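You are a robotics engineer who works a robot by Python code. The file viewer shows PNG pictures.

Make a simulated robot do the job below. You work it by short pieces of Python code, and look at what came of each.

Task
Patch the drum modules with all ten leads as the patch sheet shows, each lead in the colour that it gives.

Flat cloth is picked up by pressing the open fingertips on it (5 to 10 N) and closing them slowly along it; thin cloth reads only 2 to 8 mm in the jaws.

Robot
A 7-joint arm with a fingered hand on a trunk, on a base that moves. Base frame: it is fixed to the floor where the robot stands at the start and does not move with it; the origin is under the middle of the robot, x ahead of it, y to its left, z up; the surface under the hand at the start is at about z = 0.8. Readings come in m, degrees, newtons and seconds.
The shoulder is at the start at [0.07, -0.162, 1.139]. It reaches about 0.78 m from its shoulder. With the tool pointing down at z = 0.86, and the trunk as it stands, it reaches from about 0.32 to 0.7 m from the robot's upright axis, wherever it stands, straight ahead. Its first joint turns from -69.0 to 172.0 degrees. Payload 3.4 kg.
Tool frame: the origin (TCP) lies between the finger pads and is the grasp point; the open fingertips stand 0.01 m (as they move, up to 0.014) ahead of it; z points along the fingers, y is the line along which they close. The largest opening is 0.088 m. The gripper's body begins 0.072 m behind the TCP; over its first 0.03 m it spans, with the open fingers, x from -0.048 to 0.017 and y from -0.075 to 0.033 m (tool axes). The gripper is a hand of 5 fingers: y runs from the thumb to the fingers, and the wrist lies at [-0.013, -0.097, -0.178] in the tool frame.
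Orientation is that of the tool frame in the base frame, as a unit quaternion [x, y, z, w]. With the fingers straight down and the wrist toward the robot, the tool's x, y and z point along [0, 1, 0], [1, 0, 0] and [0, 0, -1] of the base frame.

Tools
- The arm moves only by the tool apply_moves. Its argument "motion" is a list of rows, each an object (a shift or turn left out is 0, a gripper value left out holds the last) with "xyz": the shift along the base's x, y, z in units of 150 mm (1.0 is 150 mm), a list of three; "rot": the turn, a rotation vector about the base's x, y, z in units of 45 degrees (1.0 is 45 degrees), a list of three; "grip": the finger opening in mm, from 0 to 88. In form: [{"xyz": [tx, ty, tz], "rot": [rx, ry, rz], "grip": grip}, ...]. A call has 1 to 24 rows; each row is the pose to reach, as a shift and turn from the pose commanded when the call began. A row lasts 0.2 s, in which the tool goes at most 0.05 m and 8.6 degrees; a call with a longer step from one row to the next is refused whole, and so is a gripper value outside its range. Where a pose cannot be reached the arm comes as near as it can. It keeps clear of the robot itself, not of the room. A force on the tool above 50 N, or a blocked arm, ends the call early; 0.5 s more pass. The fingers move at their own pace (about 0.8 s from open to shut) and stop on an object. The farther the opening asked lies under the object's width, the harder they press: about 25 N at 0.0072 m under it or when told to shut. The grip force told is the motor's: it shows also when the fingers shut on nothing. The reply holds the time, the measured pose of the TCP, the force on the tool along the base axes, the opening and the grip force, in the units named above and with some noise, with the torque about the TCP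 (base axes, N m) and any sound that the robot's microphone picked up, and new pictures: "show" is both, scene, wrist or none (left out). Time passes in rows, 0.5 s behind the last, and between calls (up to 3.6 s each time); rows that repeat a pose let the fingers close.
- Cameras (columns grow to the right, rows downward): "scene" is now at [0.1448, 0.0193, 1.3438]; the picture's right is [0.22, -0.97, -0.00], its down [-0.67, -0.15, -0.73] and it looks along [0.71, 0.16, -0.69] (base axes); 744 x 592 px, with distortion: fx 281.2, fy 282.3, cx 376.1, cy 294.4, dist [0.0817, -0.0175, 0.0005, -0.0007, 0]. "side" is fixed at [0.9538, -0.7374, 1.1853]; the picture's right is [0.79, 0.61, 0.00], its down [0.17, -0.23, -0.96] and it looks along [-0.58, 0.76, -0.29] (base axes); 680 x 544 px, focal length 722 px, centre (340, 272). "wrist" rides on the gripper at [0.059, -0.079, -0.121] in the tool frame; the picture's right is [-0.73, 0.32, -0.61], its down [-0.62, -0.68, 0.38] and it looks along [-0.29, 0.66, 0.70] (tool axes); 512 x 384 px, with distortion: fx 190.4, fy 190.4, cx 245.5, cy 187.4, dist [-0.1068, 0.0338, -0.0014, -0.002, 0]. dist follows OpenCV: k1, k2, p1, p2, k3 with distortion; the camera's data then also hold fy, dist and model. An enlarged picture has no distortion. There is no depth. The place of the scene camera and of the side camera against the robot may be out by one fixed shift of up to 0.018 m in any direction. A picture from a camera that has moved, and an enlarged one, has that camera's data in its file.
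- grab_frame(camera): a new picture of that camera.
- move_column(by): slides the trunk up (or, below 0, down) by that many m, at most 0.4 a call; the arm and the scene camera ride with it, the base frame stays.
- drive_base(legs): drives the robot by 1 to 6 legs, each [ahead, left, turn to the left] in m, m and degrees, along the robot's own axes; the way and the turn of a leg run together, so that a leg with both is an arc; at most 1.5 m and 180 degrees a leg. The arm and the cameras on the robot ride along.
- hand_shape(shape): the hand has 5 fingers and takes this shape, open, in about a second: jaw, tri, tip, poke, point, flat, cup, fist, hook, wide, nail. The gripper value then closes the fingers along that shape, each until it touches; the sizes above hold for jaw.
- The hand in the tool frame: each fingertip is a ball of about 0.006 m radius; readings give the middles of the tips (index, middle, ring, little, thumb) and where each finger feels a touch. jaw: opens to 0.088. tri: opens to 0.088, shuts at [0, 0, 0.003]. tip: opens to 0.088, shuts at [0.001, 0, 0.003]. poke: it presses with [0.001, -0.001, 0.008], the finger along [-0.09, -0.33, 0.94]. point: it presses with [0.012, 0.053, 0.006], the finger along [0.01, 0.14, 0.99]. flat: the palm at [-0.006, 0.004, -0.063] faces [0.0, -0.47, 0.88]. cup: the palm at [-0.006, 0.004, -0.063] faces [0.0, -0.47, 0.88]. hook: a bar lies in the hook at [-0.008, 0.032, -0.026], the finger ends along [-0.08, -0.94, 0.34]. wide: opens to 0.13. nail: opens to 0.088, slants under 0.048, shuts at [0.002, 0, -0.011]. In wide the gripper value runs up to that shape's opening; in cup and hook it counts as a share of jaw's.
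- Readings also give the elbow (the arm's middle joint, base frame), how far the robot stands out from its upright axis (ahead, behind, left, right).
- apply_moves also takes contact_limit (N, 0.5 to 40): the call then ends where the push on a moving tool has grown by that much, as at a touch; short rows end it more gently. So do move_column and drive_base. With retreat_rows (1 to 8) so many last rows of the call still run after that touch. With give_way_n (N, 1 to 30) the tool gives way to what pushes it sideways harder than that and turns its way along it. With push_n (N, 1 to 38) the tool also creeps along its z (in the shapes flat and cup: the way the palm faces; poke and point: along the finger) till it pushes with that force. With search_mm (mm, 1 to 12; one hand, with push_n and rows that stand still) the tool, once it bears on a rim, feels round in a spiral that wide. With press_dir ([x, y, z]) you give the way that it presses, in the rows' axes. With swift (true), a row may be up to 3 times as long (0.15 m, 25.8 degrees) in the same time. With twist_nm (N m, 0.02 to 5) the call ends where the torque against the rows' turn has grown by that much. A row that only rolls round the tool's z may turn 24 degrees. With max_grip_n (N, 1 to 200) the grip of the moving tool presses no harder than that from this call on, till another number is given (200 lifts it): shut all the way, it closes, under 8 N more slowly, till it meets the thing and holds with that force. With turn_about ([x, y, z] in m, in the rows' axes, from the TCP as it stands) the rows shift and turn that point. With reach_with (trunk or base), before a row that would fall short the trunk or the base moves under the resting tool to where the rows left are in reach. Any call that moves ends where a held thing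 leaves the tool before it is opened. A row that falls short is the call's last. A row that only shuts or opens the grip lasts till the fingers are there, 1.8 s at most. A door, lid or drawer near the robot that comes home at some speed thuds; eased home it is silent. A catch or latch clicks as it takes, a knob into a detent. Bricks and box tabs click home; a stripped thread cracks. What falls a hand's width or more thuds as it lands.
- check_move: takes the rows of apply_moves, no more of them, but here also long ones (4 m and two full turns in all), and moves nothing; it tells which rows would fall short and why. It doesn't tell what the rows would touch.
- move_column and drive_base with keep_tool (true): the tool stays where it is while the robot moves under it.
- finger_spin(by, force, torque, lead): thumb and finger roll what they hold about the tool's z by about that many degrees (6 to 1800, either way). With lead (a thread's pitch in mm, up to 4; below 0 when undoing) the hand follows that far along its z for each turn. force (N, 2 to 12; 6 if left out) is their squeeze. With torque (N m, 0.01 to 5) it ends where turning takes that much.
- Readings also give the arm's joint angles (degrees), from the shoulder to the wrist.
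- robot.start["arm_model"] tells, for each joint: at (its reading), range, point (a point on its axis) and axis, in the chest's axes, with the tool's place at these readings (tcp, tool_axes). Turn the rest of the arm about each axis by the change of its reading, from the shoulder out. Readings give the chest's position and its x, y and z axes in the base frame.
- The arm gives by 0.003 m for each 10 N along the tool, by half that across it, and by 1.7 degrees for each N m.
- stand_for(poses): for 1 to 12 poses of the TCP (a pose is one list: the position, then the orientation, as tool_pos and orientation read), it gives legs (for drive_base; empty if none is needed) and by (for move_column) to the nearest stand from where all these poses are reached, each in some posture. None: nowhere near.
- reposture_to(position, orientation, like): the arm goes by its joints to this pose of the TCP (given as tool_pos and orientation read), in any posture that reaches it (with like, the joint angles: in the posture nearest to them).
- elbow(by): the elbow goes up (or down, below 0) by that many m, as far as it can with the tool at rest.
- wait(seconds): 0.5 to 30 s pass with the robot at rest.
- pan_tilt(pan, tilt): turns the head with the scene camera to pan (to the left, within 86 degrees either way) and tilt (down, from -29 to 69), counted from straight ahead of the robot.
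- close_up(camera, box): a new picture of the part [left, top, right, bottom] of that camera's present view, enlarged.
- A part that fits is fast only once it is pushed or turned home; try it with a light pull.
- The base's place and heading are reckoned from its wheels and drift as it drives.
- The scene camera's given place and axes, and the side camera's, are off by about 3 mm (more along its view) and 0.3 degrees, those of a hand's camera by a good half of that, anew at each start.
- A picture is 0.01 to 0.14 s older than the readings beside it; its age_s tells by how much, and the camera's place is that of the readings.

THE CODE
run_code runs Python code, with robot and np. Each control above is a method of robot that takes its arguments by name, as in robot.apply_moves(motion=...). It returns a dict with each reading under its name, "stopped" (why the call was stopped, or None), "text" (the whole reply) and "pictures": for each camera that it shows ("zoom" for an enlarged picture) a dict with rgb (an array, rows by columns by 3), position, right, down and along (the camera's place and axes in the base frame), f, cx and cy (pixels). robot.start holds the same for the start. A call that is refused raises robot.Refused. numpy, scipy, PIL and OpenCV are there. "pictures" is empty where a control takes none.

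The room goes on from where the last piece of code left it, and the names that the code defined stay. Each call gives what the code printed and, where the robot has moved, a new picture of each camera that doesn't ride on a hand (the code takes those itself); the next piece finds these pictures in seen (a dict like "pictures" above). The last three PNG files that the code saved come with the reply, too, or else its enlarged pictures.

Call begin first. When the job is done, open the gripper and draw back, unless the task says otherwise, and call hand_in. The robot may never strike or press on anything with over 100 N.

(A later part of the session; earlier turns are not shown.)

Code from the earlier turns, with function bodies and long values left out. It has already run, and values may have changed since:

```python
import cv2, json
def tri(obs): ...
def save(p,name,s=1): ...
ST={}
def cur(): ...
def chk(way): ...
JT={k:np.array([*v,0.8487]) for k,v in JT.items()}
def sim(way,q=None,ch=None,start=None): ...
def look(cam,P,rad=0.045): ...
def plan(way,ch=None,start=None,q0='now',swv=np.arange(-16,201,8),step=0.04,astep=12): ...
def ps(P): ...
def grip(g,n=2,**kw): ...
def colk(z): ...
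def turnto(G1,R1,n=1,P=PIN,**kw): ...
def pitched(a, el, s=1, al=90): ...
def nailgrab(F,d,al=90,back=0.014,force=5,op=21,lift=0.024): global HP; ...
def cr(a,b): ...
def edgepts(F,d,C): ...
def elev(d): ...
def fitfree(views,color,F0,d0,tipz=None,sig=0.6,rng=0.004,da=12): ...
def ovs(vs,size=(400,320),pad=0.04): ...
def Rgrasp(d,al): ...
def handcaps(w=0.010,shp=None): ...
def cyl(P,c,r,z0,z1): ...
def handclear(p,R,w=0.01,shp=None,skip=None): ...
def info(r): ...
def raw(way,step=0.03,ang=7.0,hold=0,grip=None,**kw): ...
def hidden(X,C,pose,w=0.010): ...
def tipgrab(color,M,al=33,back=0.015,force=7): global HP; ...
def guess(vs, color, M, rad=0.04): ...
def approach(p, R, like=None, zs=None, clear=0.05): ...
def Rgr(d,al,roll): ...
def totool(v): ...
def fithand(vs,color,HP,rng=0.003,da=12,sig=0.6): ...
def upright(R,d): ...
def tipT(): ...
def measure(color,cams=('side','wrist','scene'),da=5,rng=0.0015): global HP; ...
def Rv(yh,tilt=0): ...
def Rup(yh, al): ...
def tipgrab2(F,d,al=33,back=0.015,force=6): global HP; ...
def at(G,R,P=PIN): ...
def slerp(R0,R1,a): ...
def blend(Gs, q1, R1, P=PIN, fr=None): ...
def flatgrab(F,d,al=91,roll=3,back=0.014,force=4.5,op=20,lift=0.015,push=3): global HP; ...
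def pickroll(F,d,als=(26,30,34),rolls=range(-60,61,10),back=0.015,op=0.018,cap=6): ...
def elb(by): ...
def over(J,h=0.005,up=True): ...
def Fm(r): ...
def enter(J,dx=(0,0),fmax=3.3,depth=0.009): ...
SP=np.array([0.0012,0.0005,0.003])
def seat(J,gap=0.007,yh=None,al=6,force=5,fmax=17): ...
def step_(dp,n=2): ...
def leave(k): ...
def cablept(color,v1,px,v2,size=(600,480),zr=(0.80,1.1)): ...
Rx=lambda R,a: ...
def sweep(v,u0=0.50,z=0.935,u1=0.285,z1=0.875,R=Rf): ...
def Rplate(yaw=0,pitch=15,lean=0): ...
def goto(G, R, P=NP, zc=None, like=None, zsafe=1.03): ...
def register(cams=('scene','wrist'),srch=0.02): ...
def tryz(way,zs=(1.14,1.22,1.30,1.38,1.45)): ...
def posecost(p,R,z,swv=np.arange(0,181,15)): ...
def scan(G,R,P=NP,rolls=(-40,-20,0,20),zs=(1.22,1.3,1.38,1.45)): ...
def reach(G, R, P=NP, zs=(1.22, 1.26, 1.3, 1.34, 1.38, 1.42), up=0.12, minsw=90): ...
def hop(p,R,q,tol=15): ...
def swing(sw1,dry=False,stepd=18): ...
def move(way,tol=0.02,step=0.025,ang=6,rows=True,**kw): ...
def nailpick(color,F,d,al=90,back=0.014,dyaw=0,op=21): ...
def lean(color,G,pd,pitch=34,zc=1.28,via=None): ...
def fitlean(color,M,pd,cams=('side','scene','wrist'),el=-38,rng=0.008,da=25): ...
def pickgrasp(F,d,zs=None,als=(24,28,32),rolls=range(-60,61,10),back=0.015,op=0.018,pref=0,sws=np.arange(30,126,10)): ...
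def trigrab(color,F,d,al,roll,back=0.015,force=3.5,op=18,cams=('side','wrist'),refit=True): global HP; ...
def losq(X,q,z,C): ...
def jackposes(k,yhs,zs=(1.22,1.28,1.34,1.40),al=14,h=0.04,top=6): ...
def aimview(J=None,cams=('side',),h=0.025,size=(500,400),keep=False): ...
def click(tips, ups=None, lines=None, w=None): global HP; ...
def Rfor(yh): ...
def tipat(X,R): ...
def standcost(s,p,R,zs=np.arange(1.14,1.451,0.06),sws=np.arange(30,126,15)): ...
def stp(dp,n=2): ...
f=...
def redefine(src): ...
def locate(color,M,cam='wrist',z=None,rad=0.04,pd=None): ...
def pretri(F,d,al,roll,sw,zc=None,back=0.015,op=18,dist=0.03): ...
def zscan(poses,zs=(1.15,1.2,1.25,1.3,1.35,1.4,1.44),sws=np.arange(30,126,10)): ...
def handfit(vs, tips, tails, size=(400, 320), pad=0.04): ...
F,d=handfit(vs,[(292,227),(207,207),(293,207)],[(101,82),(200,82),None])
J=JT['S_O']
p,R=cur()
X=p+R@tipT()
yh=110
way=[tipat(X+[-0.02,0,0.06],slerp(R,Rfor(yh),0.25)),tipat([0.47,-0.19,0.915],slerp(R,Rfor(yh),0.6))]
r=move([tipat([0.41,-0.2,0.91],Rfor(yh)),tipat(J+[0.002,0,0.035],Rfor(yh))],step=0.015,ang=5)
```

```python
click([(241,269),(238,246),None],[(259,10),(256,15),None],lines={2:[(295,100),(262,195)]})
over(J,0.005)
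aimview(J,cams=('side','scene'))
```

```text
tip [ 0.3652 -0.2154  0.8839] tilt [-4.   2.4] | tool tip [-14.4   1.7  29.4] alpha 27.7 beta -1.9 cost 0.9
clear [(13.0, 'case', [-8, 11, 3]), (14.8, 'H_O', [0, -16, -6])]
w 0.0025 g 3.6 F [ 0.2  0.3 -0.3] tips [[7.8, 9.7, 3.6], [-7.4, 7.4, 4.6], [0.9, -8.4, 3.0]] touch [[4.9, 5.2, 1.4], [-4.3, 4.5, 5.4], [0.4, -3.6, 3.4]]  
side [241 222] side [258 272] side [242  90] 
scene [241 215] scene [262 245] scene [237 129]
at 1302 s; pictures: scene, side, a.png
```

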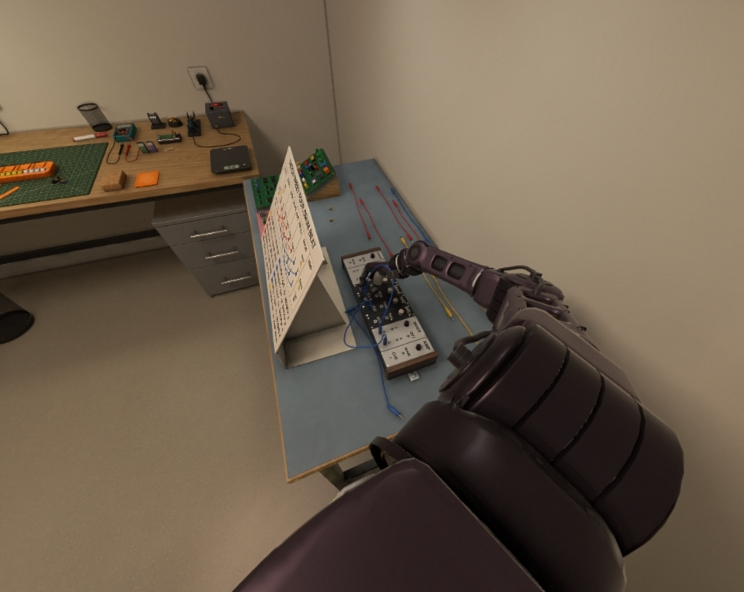

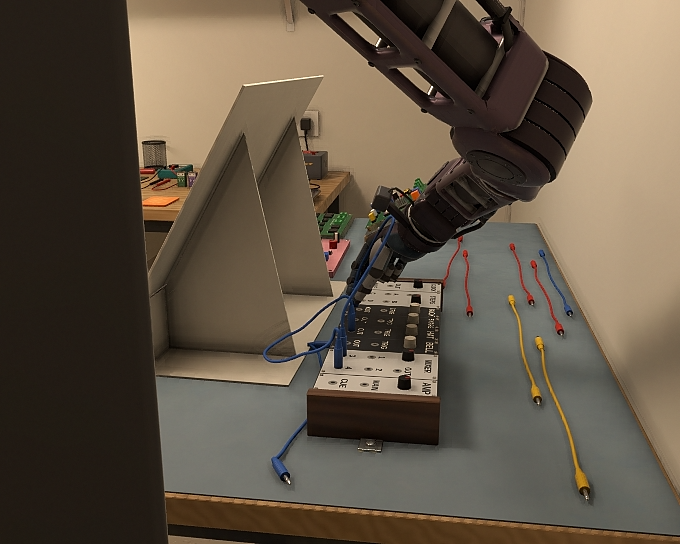

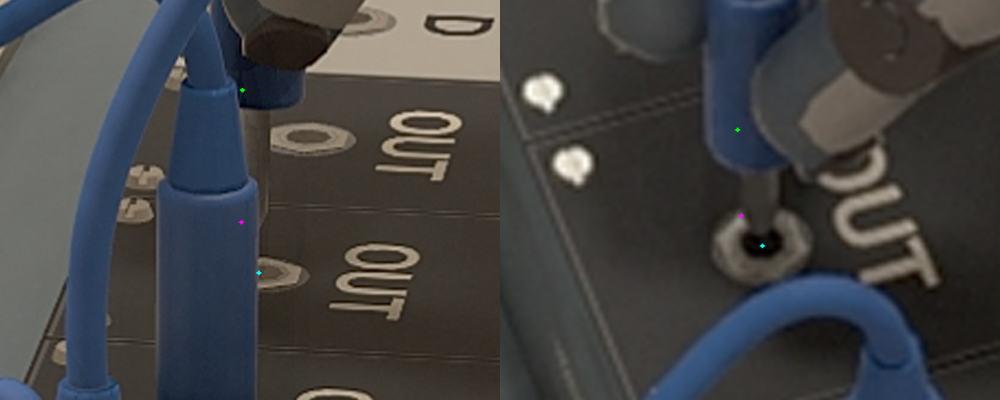

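```python
def offs(tips,jacks=None):
    # world offset from the pin tip to the jack, from the pictures of aimview
    def t3(px): return tri([(v,np.linalg.solve(A[:,:2],np.array(q,float)-A[:,2])) for (v,A,im),q in zip(ST['av'],px) if q is not None])
    X,res=t3(tips);Y=J.copy()
    if jacks: Y,r2=t3(jacks);print('jack',((Y-J)*1e3).round(1))
    print('tip - jack',((X-Y)*1e3).round(1),res);return (Y-X)[:2]
dx=offs([(253,228),(261,234)],[(262,273),(261,245)])
```

```text
jack [ 0.2  0.4 -0.3]
tip - jack [-0.7 -2.8  5.7] [0.0003 0.0003]
at 1302 s; pictures: none, as the robot has not moved
```

```python
p,R=ST['cmd'];raw([(p+[0.0007,0.0027,-0.002],R)],step=0.002,hold=2)
aimview(J,cams=('side','scene'))
```

```text
side [243 225] side [256 269] side [244  93] 
scene [239 212] scene [264 249] scene [235 126]
at 1303 s; pictures: scene, side, a.png
```

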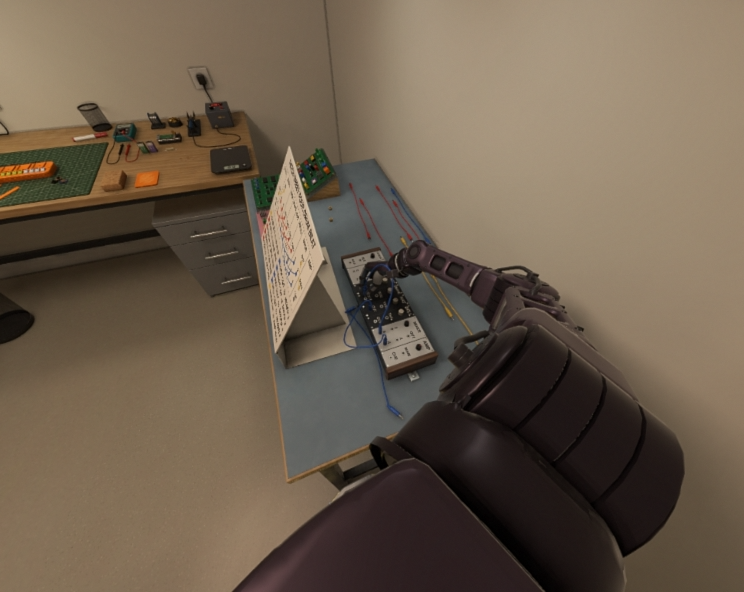

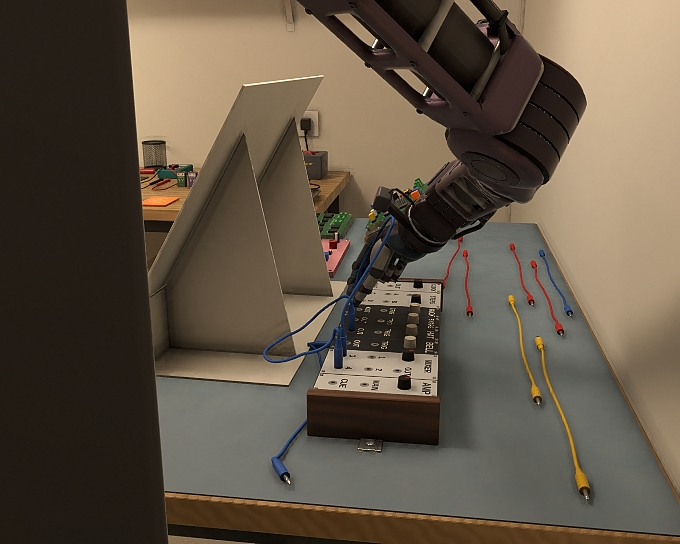

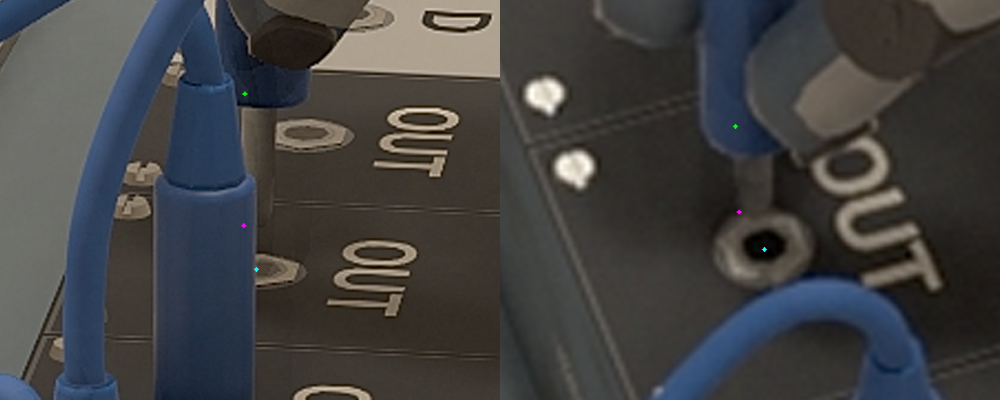

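```python
dx=offs([(257,228),(255,219)],[(260,270),(264,247)])
click([(257,228),(255,219)],[(262,60),(250,30)])
dz=enter(J,dx*0.8)
aimview(J,cams=('side','scene'))
```

```text
jack [ 0.2  0.5 -0.3]
tip - jack [-0.5  0.7  4.1] [0.0002 0.0002]
tip [ 0.3647 -0.2138  0.8525] tilt [-0.6 -0.5] | tool tip [-14.9  -0.1  28.8] alpha 27.0 beta -2.4 cost 2.1
depth 0.8 F [ 0.6 -0.1 -0.6] | depth 2.0 F [-0.1 -0.3 -0. ] | depth 2.4 F [ 0.2 -0.1  1.4] | depth 4.5 F [ 0.6 -0.1  2.4] | depth 6.3 F [0.7 0.8 2.5] | depth 8.0 F [0.7 0.5 2.9] | depth 7.8 F [-0.1  0.1  4. ] | 
w 0.0039 g 3.4 F [0.3 0.5 3.5] tips [[6.6, 7.7, 3.2], [-8.7, 7.1, 4.5], [0.2, -7.5, 2.2]] touch [[4.8, 5.1, 2.2], [-3.8, 4.1, 6.8], [0.1, -2.9, 2.8]]  
side [261 283] side [238 211] side [264 151] 
scene [262 247] scene [241 213] scene [259 162]
at 1311 s; pictures: scene, side, a.png
```

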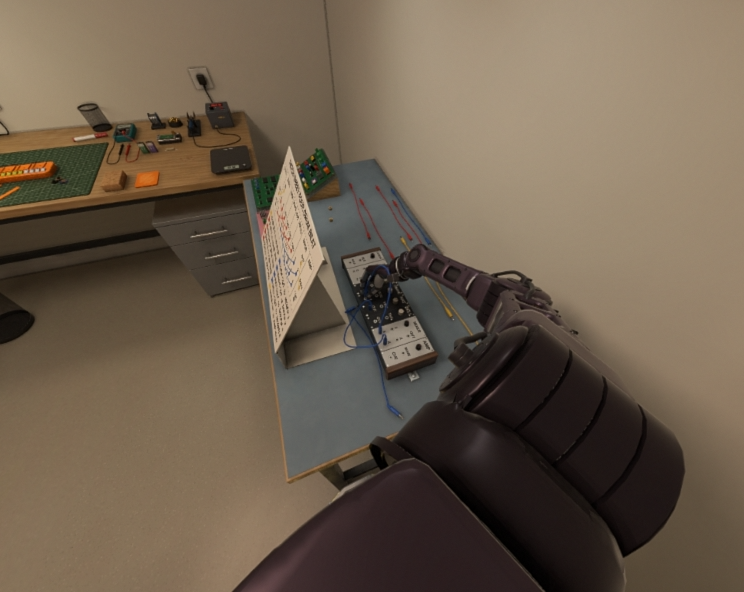

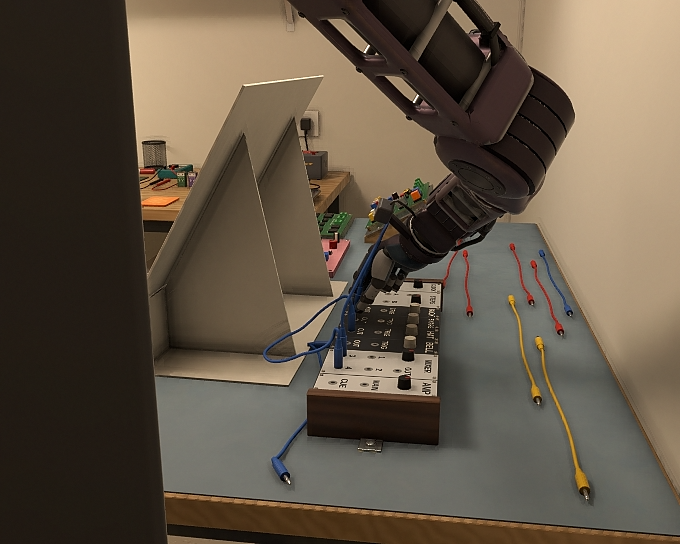

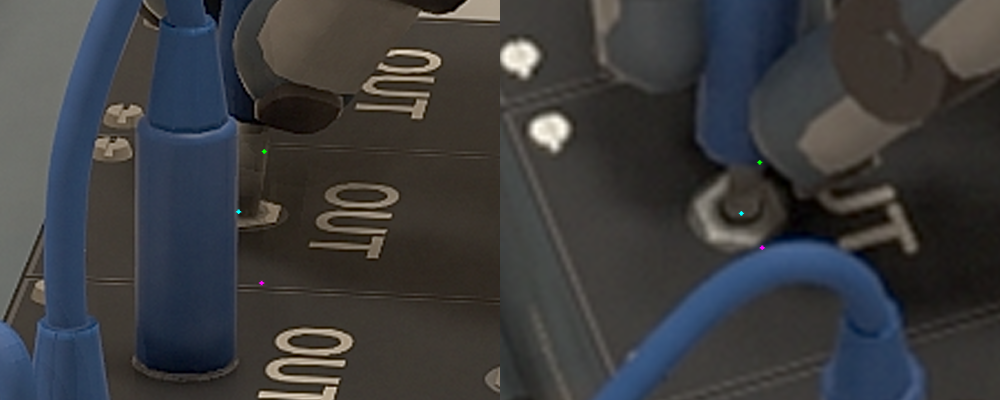

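```python
stp([-1.5,0,0.3]);stp([-0.6,0,-1.2]);stp([0,0,-1.5]);stp([0,0,-1.2]);info(ST['r'])
aimview(J,cams=('side','scene'))
```

```text
tip [ 3.   1.9 -8.8] F [1.1 0.9 3.6] 
tip [ 2.6  1.5 -8.8] F [1.2 0.2 3. ] 
tip [  1.4   1.9 -10.1] F [0.7 0.2 3.5] 
tip [  1.8   1.2 -11.7] F [ 0.8 -0.4  4.5] 
w 0.0039 g 3.3 F [ 0.7 -0.3  4. ] tips [[6.6, 7.7, 3.2], [-7.9, 6.4, 2.7], [0.2, -7.5, 2.2]] touch [[4.7, 5.3, 1.6], [-4.6, 2.9, 4.3], [0.9, -3.6, 2.2]]  
side [259 300] side [240 194] side [262 168] 
scene [260 258] scene [243 202] scene [257 173]
at 1315 s; pictures: scene, side, a.png
```

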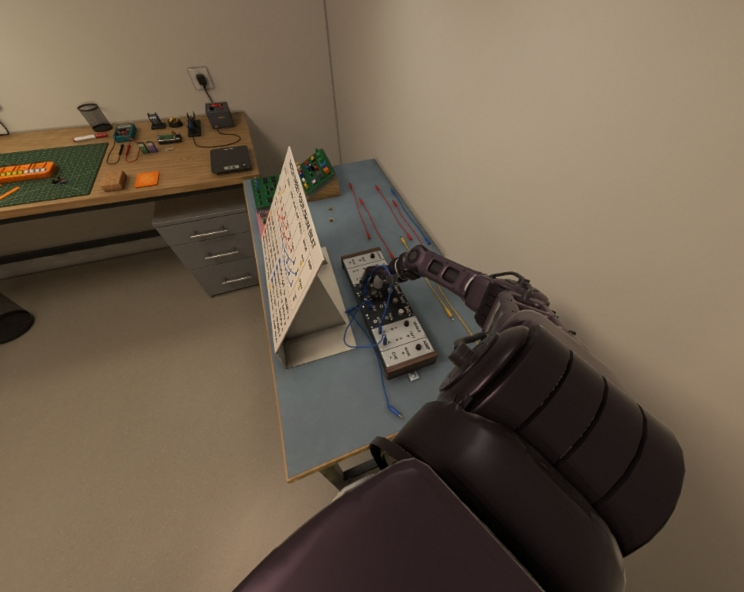

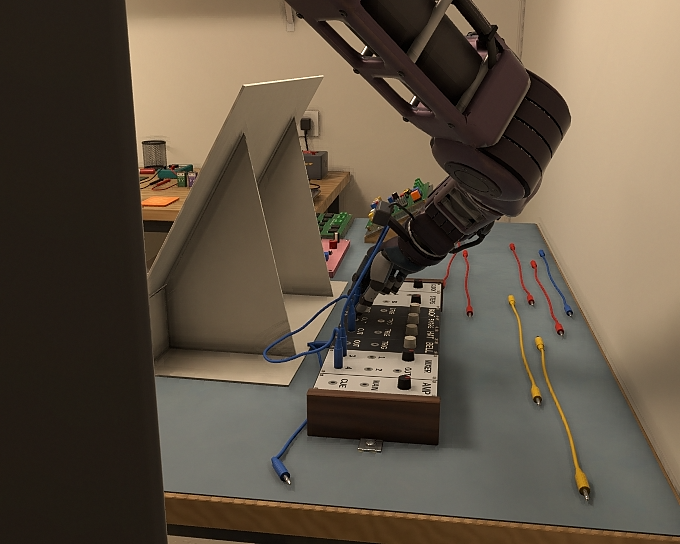

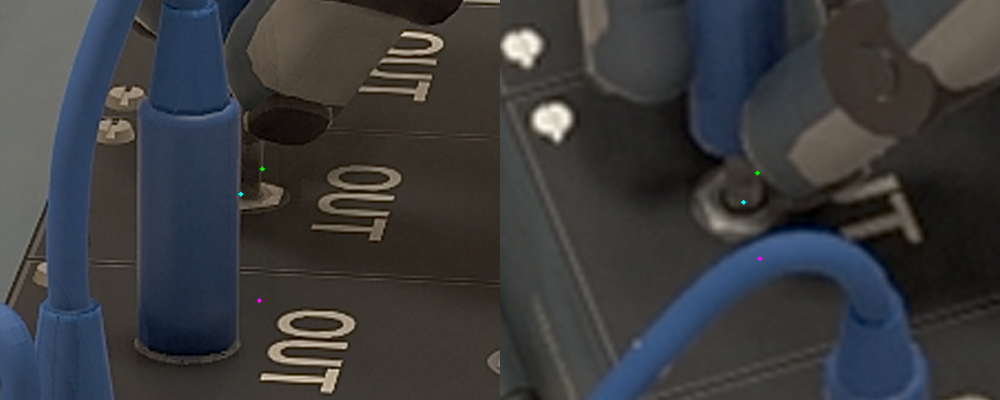

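```python
r=grip(0,3,max_grip_n=6);info(r)
stp([0,-0.3,-1.3]);stp([0,0,-1.3]);info(ST['r'])
aimview(J,cams=('side','scene'))
```

```text
w 0.0024 g 6.4 F [1.8 0.4 4.8] tips [[6.6, 7.7, 3.2], [-7.9, 6.4, 2.7], [0.2, -7.5, 2.2]] touch [[5.3, 4.9, 2.7], [-3.7, 2.5, 4.5], [-0.1, -3.9, 3.3]]  
tip [  2.    0.7 -12.2] F [ 1.  -0.2  3.8] 
tip [  2.5   0.6 -14.1] F [ 1.3 -0.4  6. ] 
w 0.0024 g 5.9 F [ 0.7 -0.8  6.2] tips [[6.6, 7.7, 3.2], [-8.0, 5.2, 3.1], [0.2, -7.5, 2.2]] touch [[5.1, 6.1, 2.3], [-3.7, 3.1, 4.3], [0.4, -3.7, 2.5]]  
side [262 312] side [237 181] side [265 181] 
scene [264 266] scene [238 193] scene [262 182]
at 1317 s; pictures: scene, side, a.png
```

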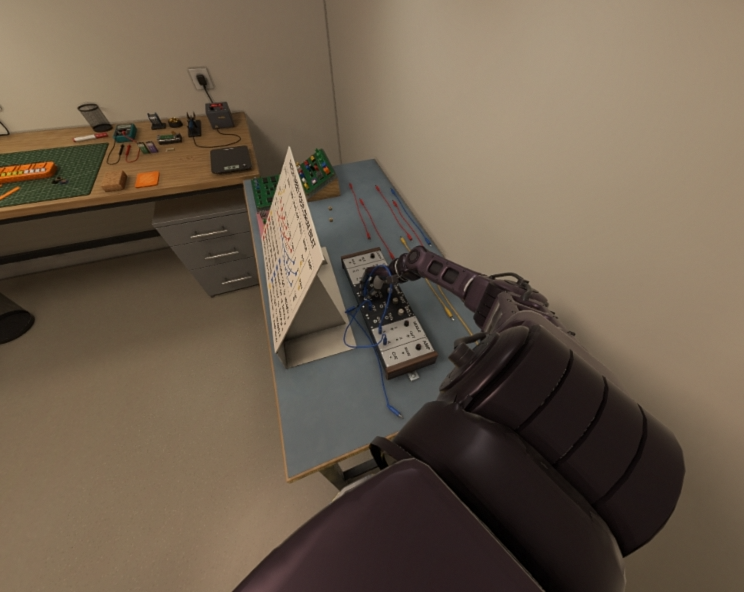

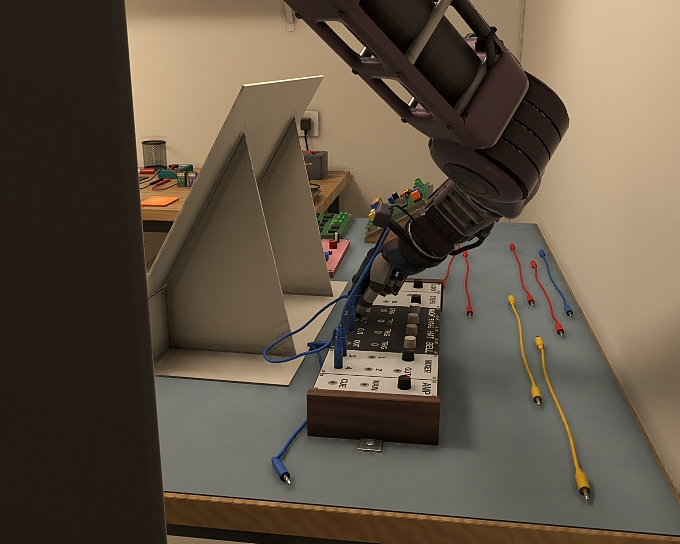

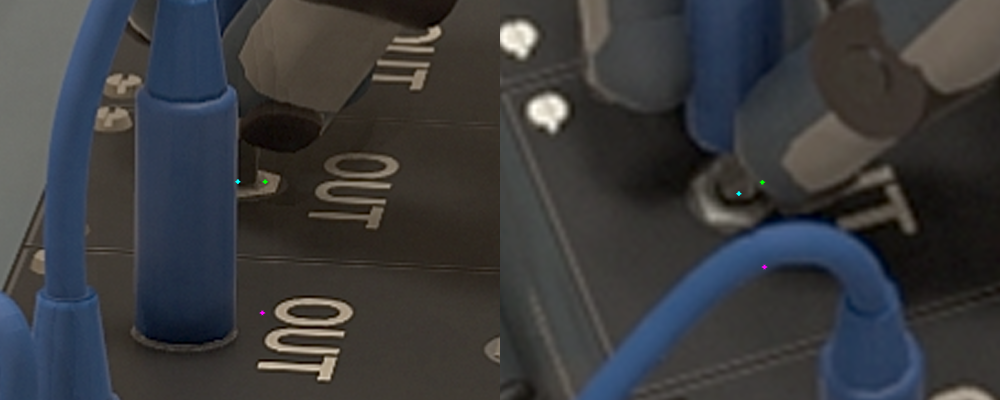

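```python
p,R=ST['cmd'];raw([(p+[0,0,0.001],R)],hold=1)
for w in (5,9,14): r=grip(w,3)
info(r)
p,R=ST['cmd'];r=raw([(p+[0,0,0.008],R)],step=0.003,hold=1);info(r)
aimview(J,cams=('side','scene','wrist'),h=0.035)
```

```text
w 0.0149 g 0.0 F [ 0.4 -0.9 -0.6] tips [[6.7, 13.1, 2.7], [-8.6, 13.4, 3.3], [-0.1, -12.4, 1.9]] touch [None, None, None]  
w 0.0149 g 0.1 F [-0.3  0.8 -0.5] tips [[6.7, 13.1, 2.7], [-8.6, 13.4, 3.3], [-0.1, -12.4, 1.9]] touch [None, None, None]  
side [252 263] side [248 204] side [254 169] 
scene [256 242] scene [246 201] scene [254 181] 
wrist [213 294] wrist [223 262] wrist [229 253] wrist [277 130]
at 1323 s; pictures: scene, side, a.png
```

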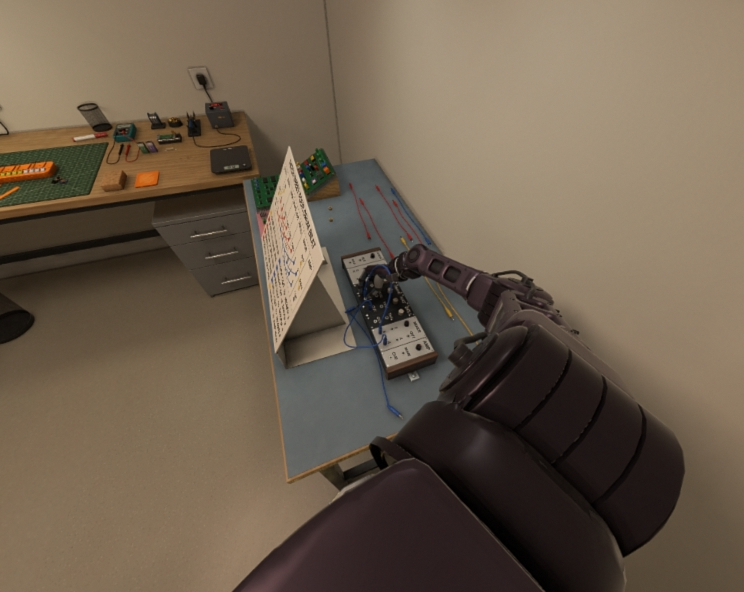

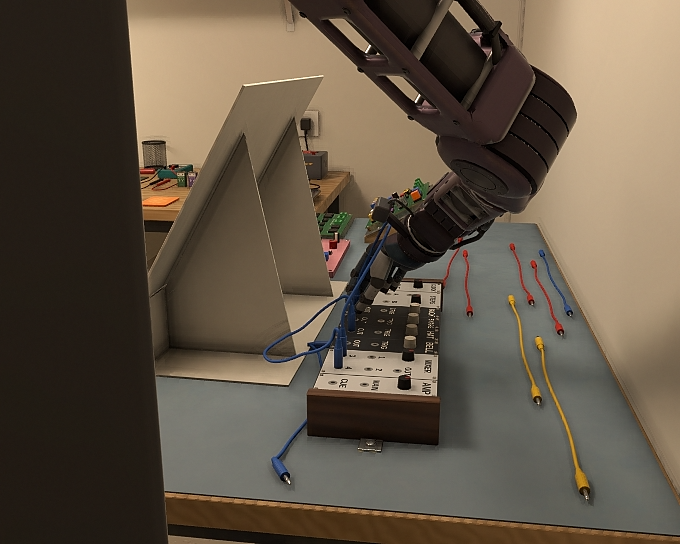

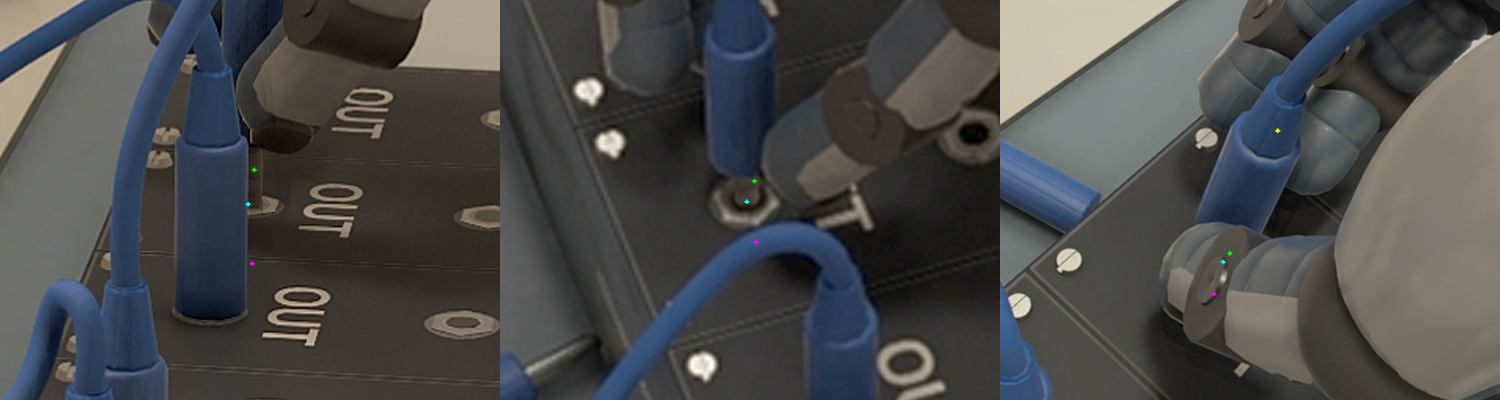

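```python
s=seat(J,0.0095,yh=110,al=10);print(s)
aimview(J,cams=('side','scene'),h=0.035)
```

```text
w 0.0150 g 0.1 F [0.7 0.2 1.1] tips [[6.7, 13.1, 2.7], [-8.6, 13.4, 3.3], [-0.1, -12.4, 1.9]] touch [None, None, None]  
w 0.0001 g 5.0 F [-0.3  0.9  0.1] tips [[8.2, 4.3, 4.6], [-7.4, 3.8, 3.7], [-0.3, -7.0, 2.2]] touch [[4.8, 1.3, 3.1], [-4.3, 1.4, 10.2], [1.2, -1.4, 3.2]]  
h 39.3 F [1.1 1.  3.1]  | h 37.7 F [0.4 0.1 3. ]  | h 37.8 F [ 0.5 -1.2  3.7]  | h 35.5 F [ 0.9 -0.9  5.6]  | h 35.9 F [ 1.  -0.1  8. ]  | h 35.6 F [ 0.4 -0.9  9.8]  | h 36.3 F [ 0.7 -1.2 12. ]  | h 31.7 F [ 1.3 -3.6  9.3]  | h 29.6 F [ 1.3 -2.8  9.9]  | h 29.0 F [ 1.7 -4.2 11.9]  | h 25.9 F [ 1.3 -4.2  8.6]  | h 23.5 F [ 1.3 -3.7  7.1]  | h 20.5 F [ 1.5 -2.5  6.9]  | h 18.5 F [ 1.  -2.9  7.4]  | h 17.0 F [ 1.1 -4.2  7.2]  | h 14.7 F [ 1.1 -3.1  6.3]  | 
w 0.0001 g 4.8 F [ 2.  -2.4  6.8] tips [[5.2, -2.1, 2.6], [-7.5, -0.2, 1.2], [-0.2, -1.7, 1.1]] touch [[5.6, 13.6, -19.9], [-0.2, 14.8, -4.4], None]  
False
side [300 287] side [200 180] side [272 199] 
scene [307 249] scene [194 194] scene [281 204]
at 1345 s; pictures: scene, side, a.png
```

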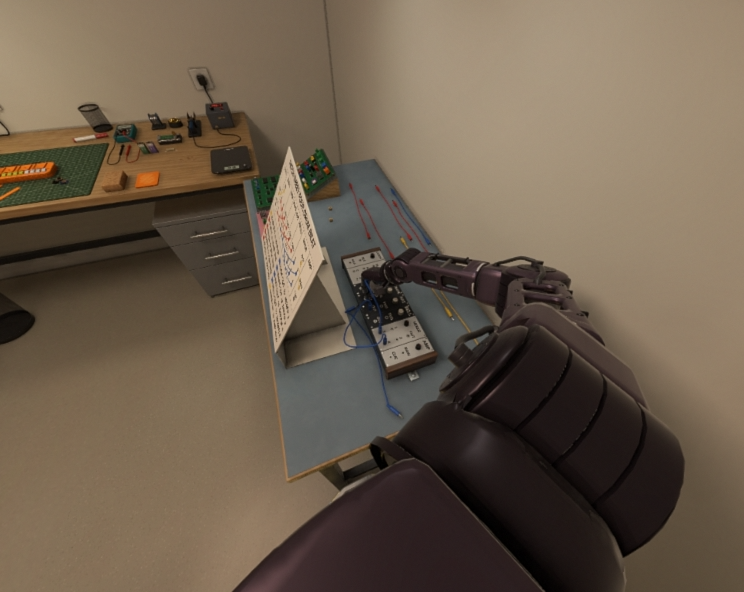

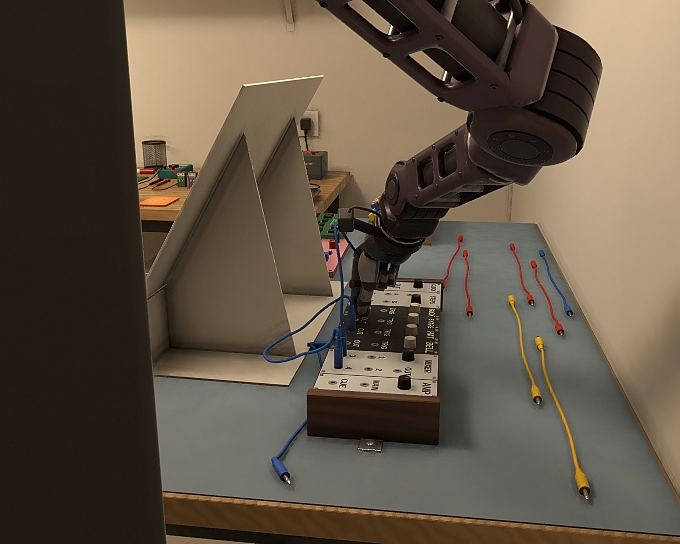

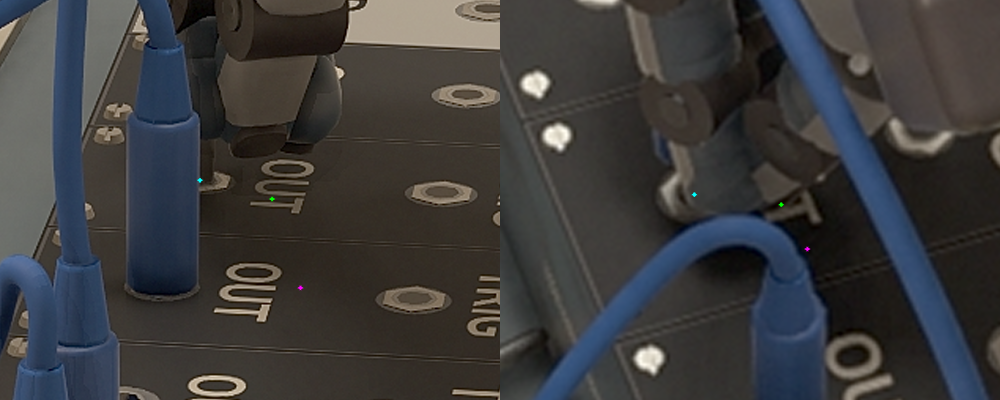

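```python
p,R=ST['cmd'];r=raw([(p+[0,0,0.004],R)],step=0.001,hold=2);info(r)
C=J+[0,0,0.04]
save(np.hstack([cv2.resize((255*(look(c,C,0.06)['rgb']/255.)**0.7).astype('u1'),(600,480)) for c in ('side','scene','wrist')]),'a.png')
```

```text
w 0.0001 g 4.4 F [ 0.5 -3.4  1.3] tips [[6.7, -2.3, 1.8], [-7.8, -0.1, 2.0], [-0.2, -1.7, 1.1]] touch [[4.7, 13.4, -20.1], None, None]
at 1347 s; pictures: scene, side, a.png
```

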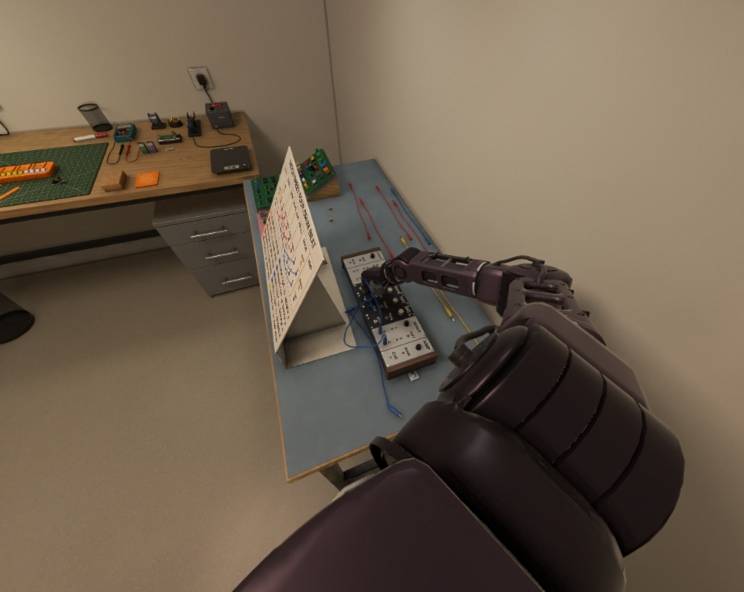

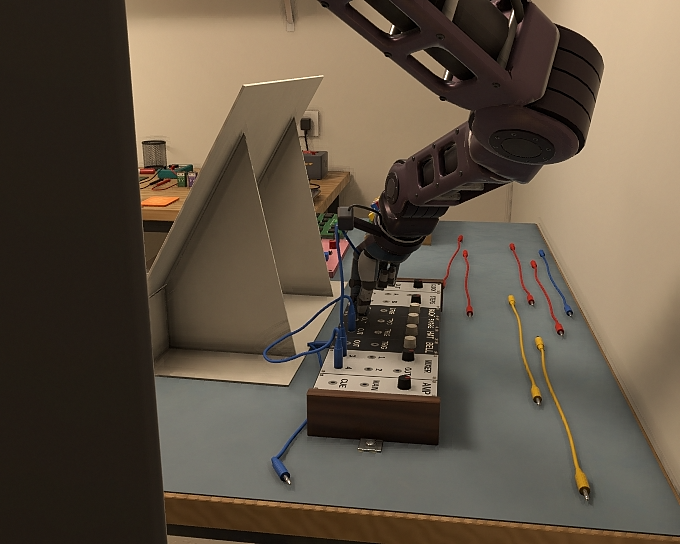

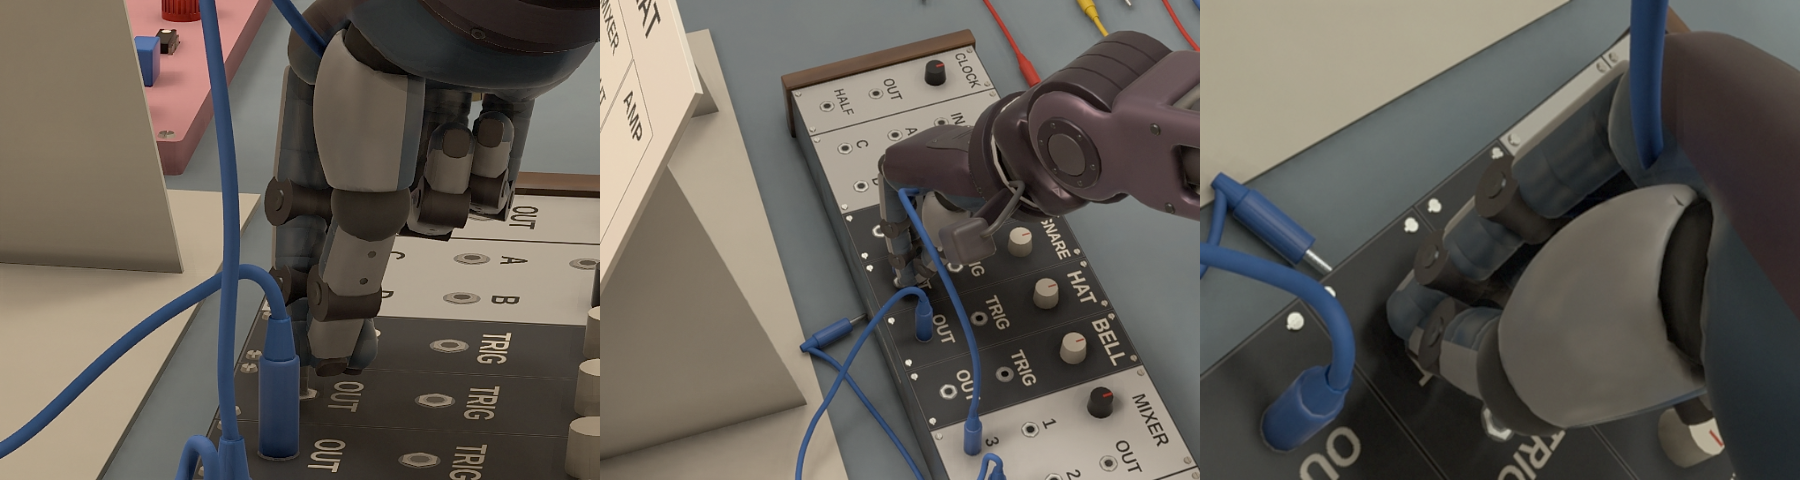

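```python
def st2(dp,n=2,grip=None):
    p,R=ST['cmd'];r=raw([(p+np.array(dp)/1e3,R)],step=0.0015,hold=n,grip=grip);pm,Rm=cur()
    print('SP',((pm+Rm@SP-J)*1e3).round(1),'F',Fm(r).round(1),[None if t is None else (np.array(t)*1e3).round().astype(int).tolist() for i,t in enumerate(r['touch']) if i in(0,1,4)],r.get('heard') or '');return Fm(r)
f=st2([0.3,-2,0])
for i in range(8):
    f=st2([f[0]*0.3,f[1]*0.3,3])
    if f[2]<-2: break
C=J+[0,0,0.04]
save(np.hstack([cv2.resize((255*(look(c,C,0.05)['rgb']/255.)**0.7).astype('u1'),(600,480)) for c in ('side','scene','wrist')]),'a.png')
```

```text
Traceback (most recent call last):
  File "code222", line 4, in <module>
    f=st2([0.3,-2,0])
  File "code222", line 3, in st2
    print('SP',((pm+Rm@SP-J)*1e3).round(1),'F',Fm(r).round(1),[None if t is None else (np.array(t)*1e3).round().astype(int).tolist() for i,t in enumerate(r['touch']) if i in(0,1,4)],r.get('heard') or '');return Fm(r)
                                                                                                                                                          ~^^^^^^^^^
KeyError: 'touch'
at 1348 s; pictures: scene, side
```

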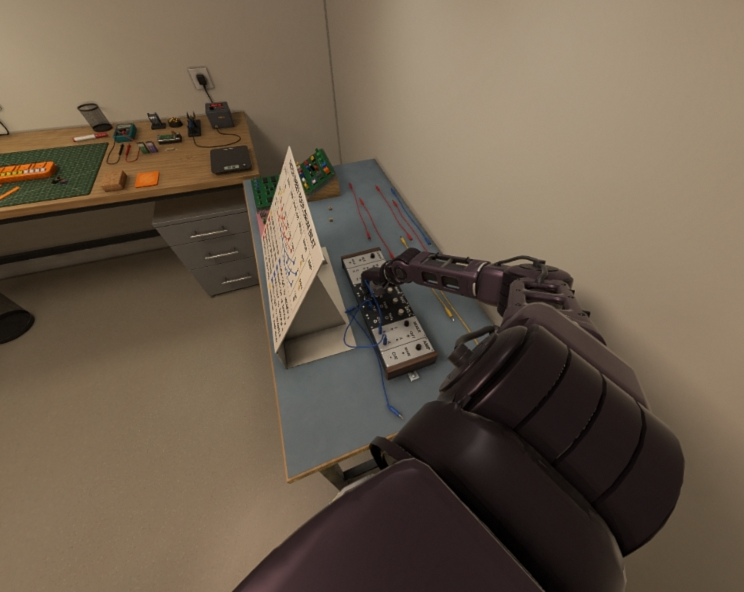

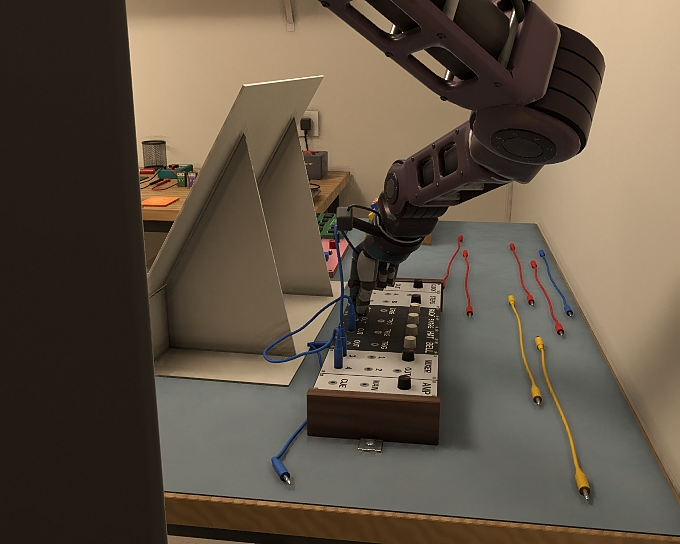

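```python
def st2(dp,n=2,grip=None):
    p,R=ST['cmd'];r=raw([(p+np.array(dp)/1e3,R)],step=0.0015,hold=n,grip=grip);pm,Rm=cur()
    print('SP',((pm+Rm@SP-J)*1e3).round(1),'F',Fm(r).round(1),[None if t is None else (np.array(t)*1e3).round().astype(int).tolist() for i,t in enumerate(r.get('touch') or []) if i in(0,1,4)],r.get('heard') or '');return Fm(r)
def see(C,rad=0.05,cams=('side','scene','wrist'),size=(600,480)):
    ST['vs']=[look(c,np.array(C,float),rad) for c in cams]
    save(np.hstack([cv2.resize((255*(v['rgb']/255.)**0.7).astype('u1'),size) for v in ST['vs']]),'a.png')
f=np.zeros(3)
for i in range(8):
    f=st2([f[0]*0.3,f[1]*0.3,3])
    if f[2]<-2: break
see(J+[0,0,0.04])
```

```text
SP [  4.  -10.2  18.3] F [ 0.1 -1.1 -0.2] [[5, 12, -11], [-3, 15, -6], None] 
SP [ 4.7 -9.8 21.1] F [-0.2 -0.7 -0.4] [[6, 13, -13], [-4, 14, -6], None] 
SP [  4.2 -11.1  23.7] F [ 0.2 -0.9 -0.3] [[5, 15, -16], [-3, 14, -5], None] 
SP [  4.6 -10.9  25.9] F [-0.1 -0.4 -0. ] [None, [-4, 13, -3], None] 
SP [  4.5 -11.5  32. ] F [-0.1 -0.3 -0. ] [] 
SP [  5.4 -10.8  33.5] F [-0.3 -0.4 -0.1] [] 
SP [ 3.8 -9.8 35.8] F [-0.2  0.   0.3] [] 
SP [  3.9 -10.3  40.8] F [ 0.2  0.1 -0.1] []
at 1357 s; pictures: scene, side, a.png
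```

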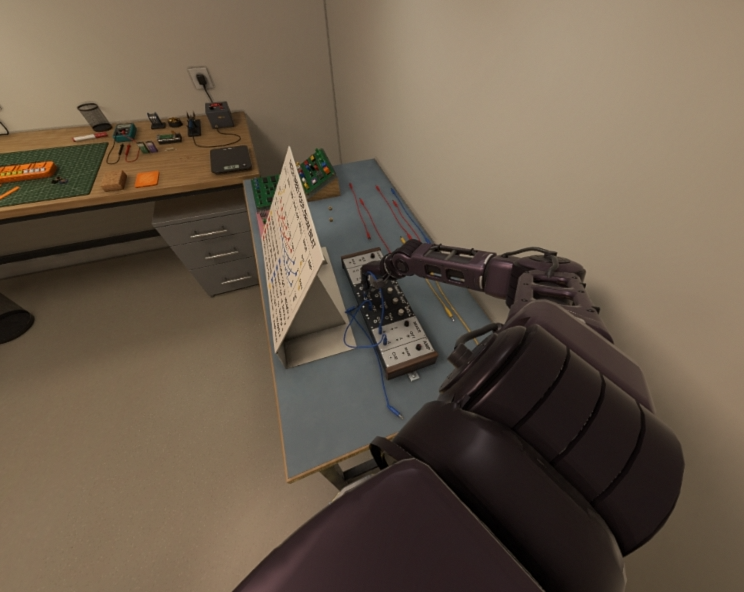

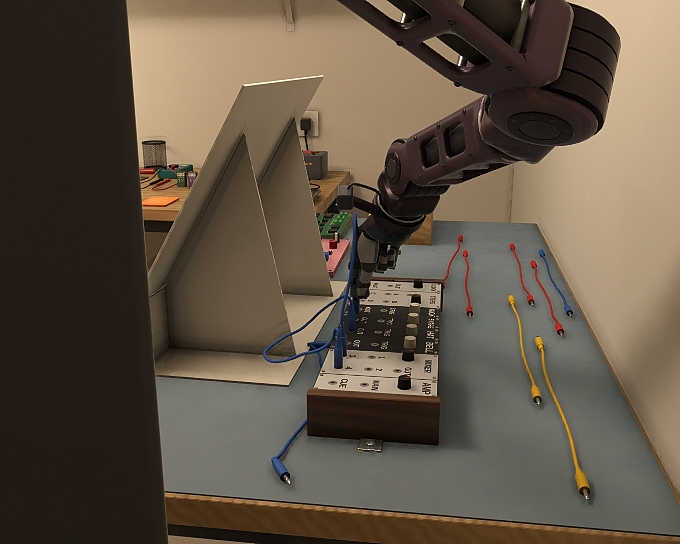

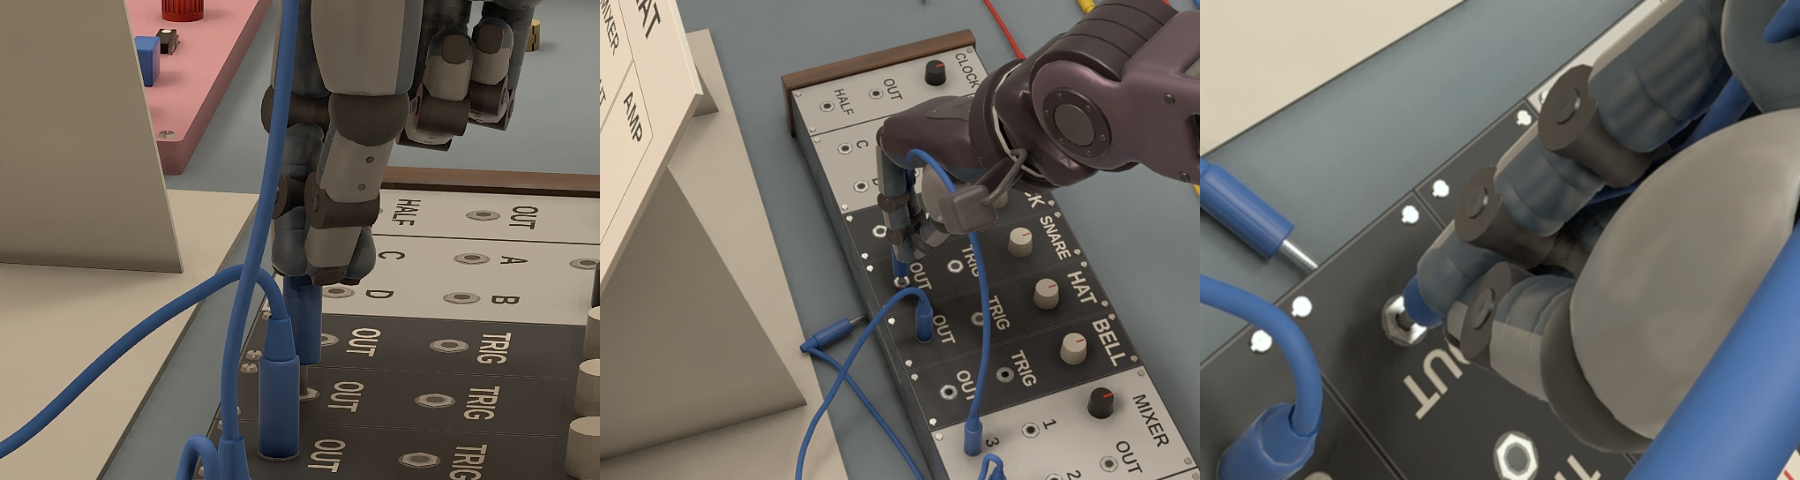

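```python
for i in range(4): f=st2([0,0,4])
st2([-1,3,0],grip=8);st2([-1.5,4,0],grip=14);st2([-1.5,3,0],grip=18)
see(J+[0,0,0.05])
```

```text
SP [  4.3 -11.4  43.6] F [-0.1  0.6 -0.4] [] 
SP [  5.  -11.3  47.1] F [-0.2 -0.1 -0.4] [] 
SP [  2.6 -11.   50.9] F [ 0.1 -0.2 -1. ] [] 
SP [ 4.9 -9.6 56.2] F [ 0.1 -0.  -1. ] [] 
SP [ 2.9 -9.4 56. ] F [ 0.2 -0.4  0.1] [] 
SP [ 2.  -4.5 55.7] F [ 0.2 -0.8 -0.6] [] 
SP [ 0.2 -0.7 55.2] F [ 0.3 -0.6 -0.7] []
at 1366 s; pictures: scene, side, a.png
```

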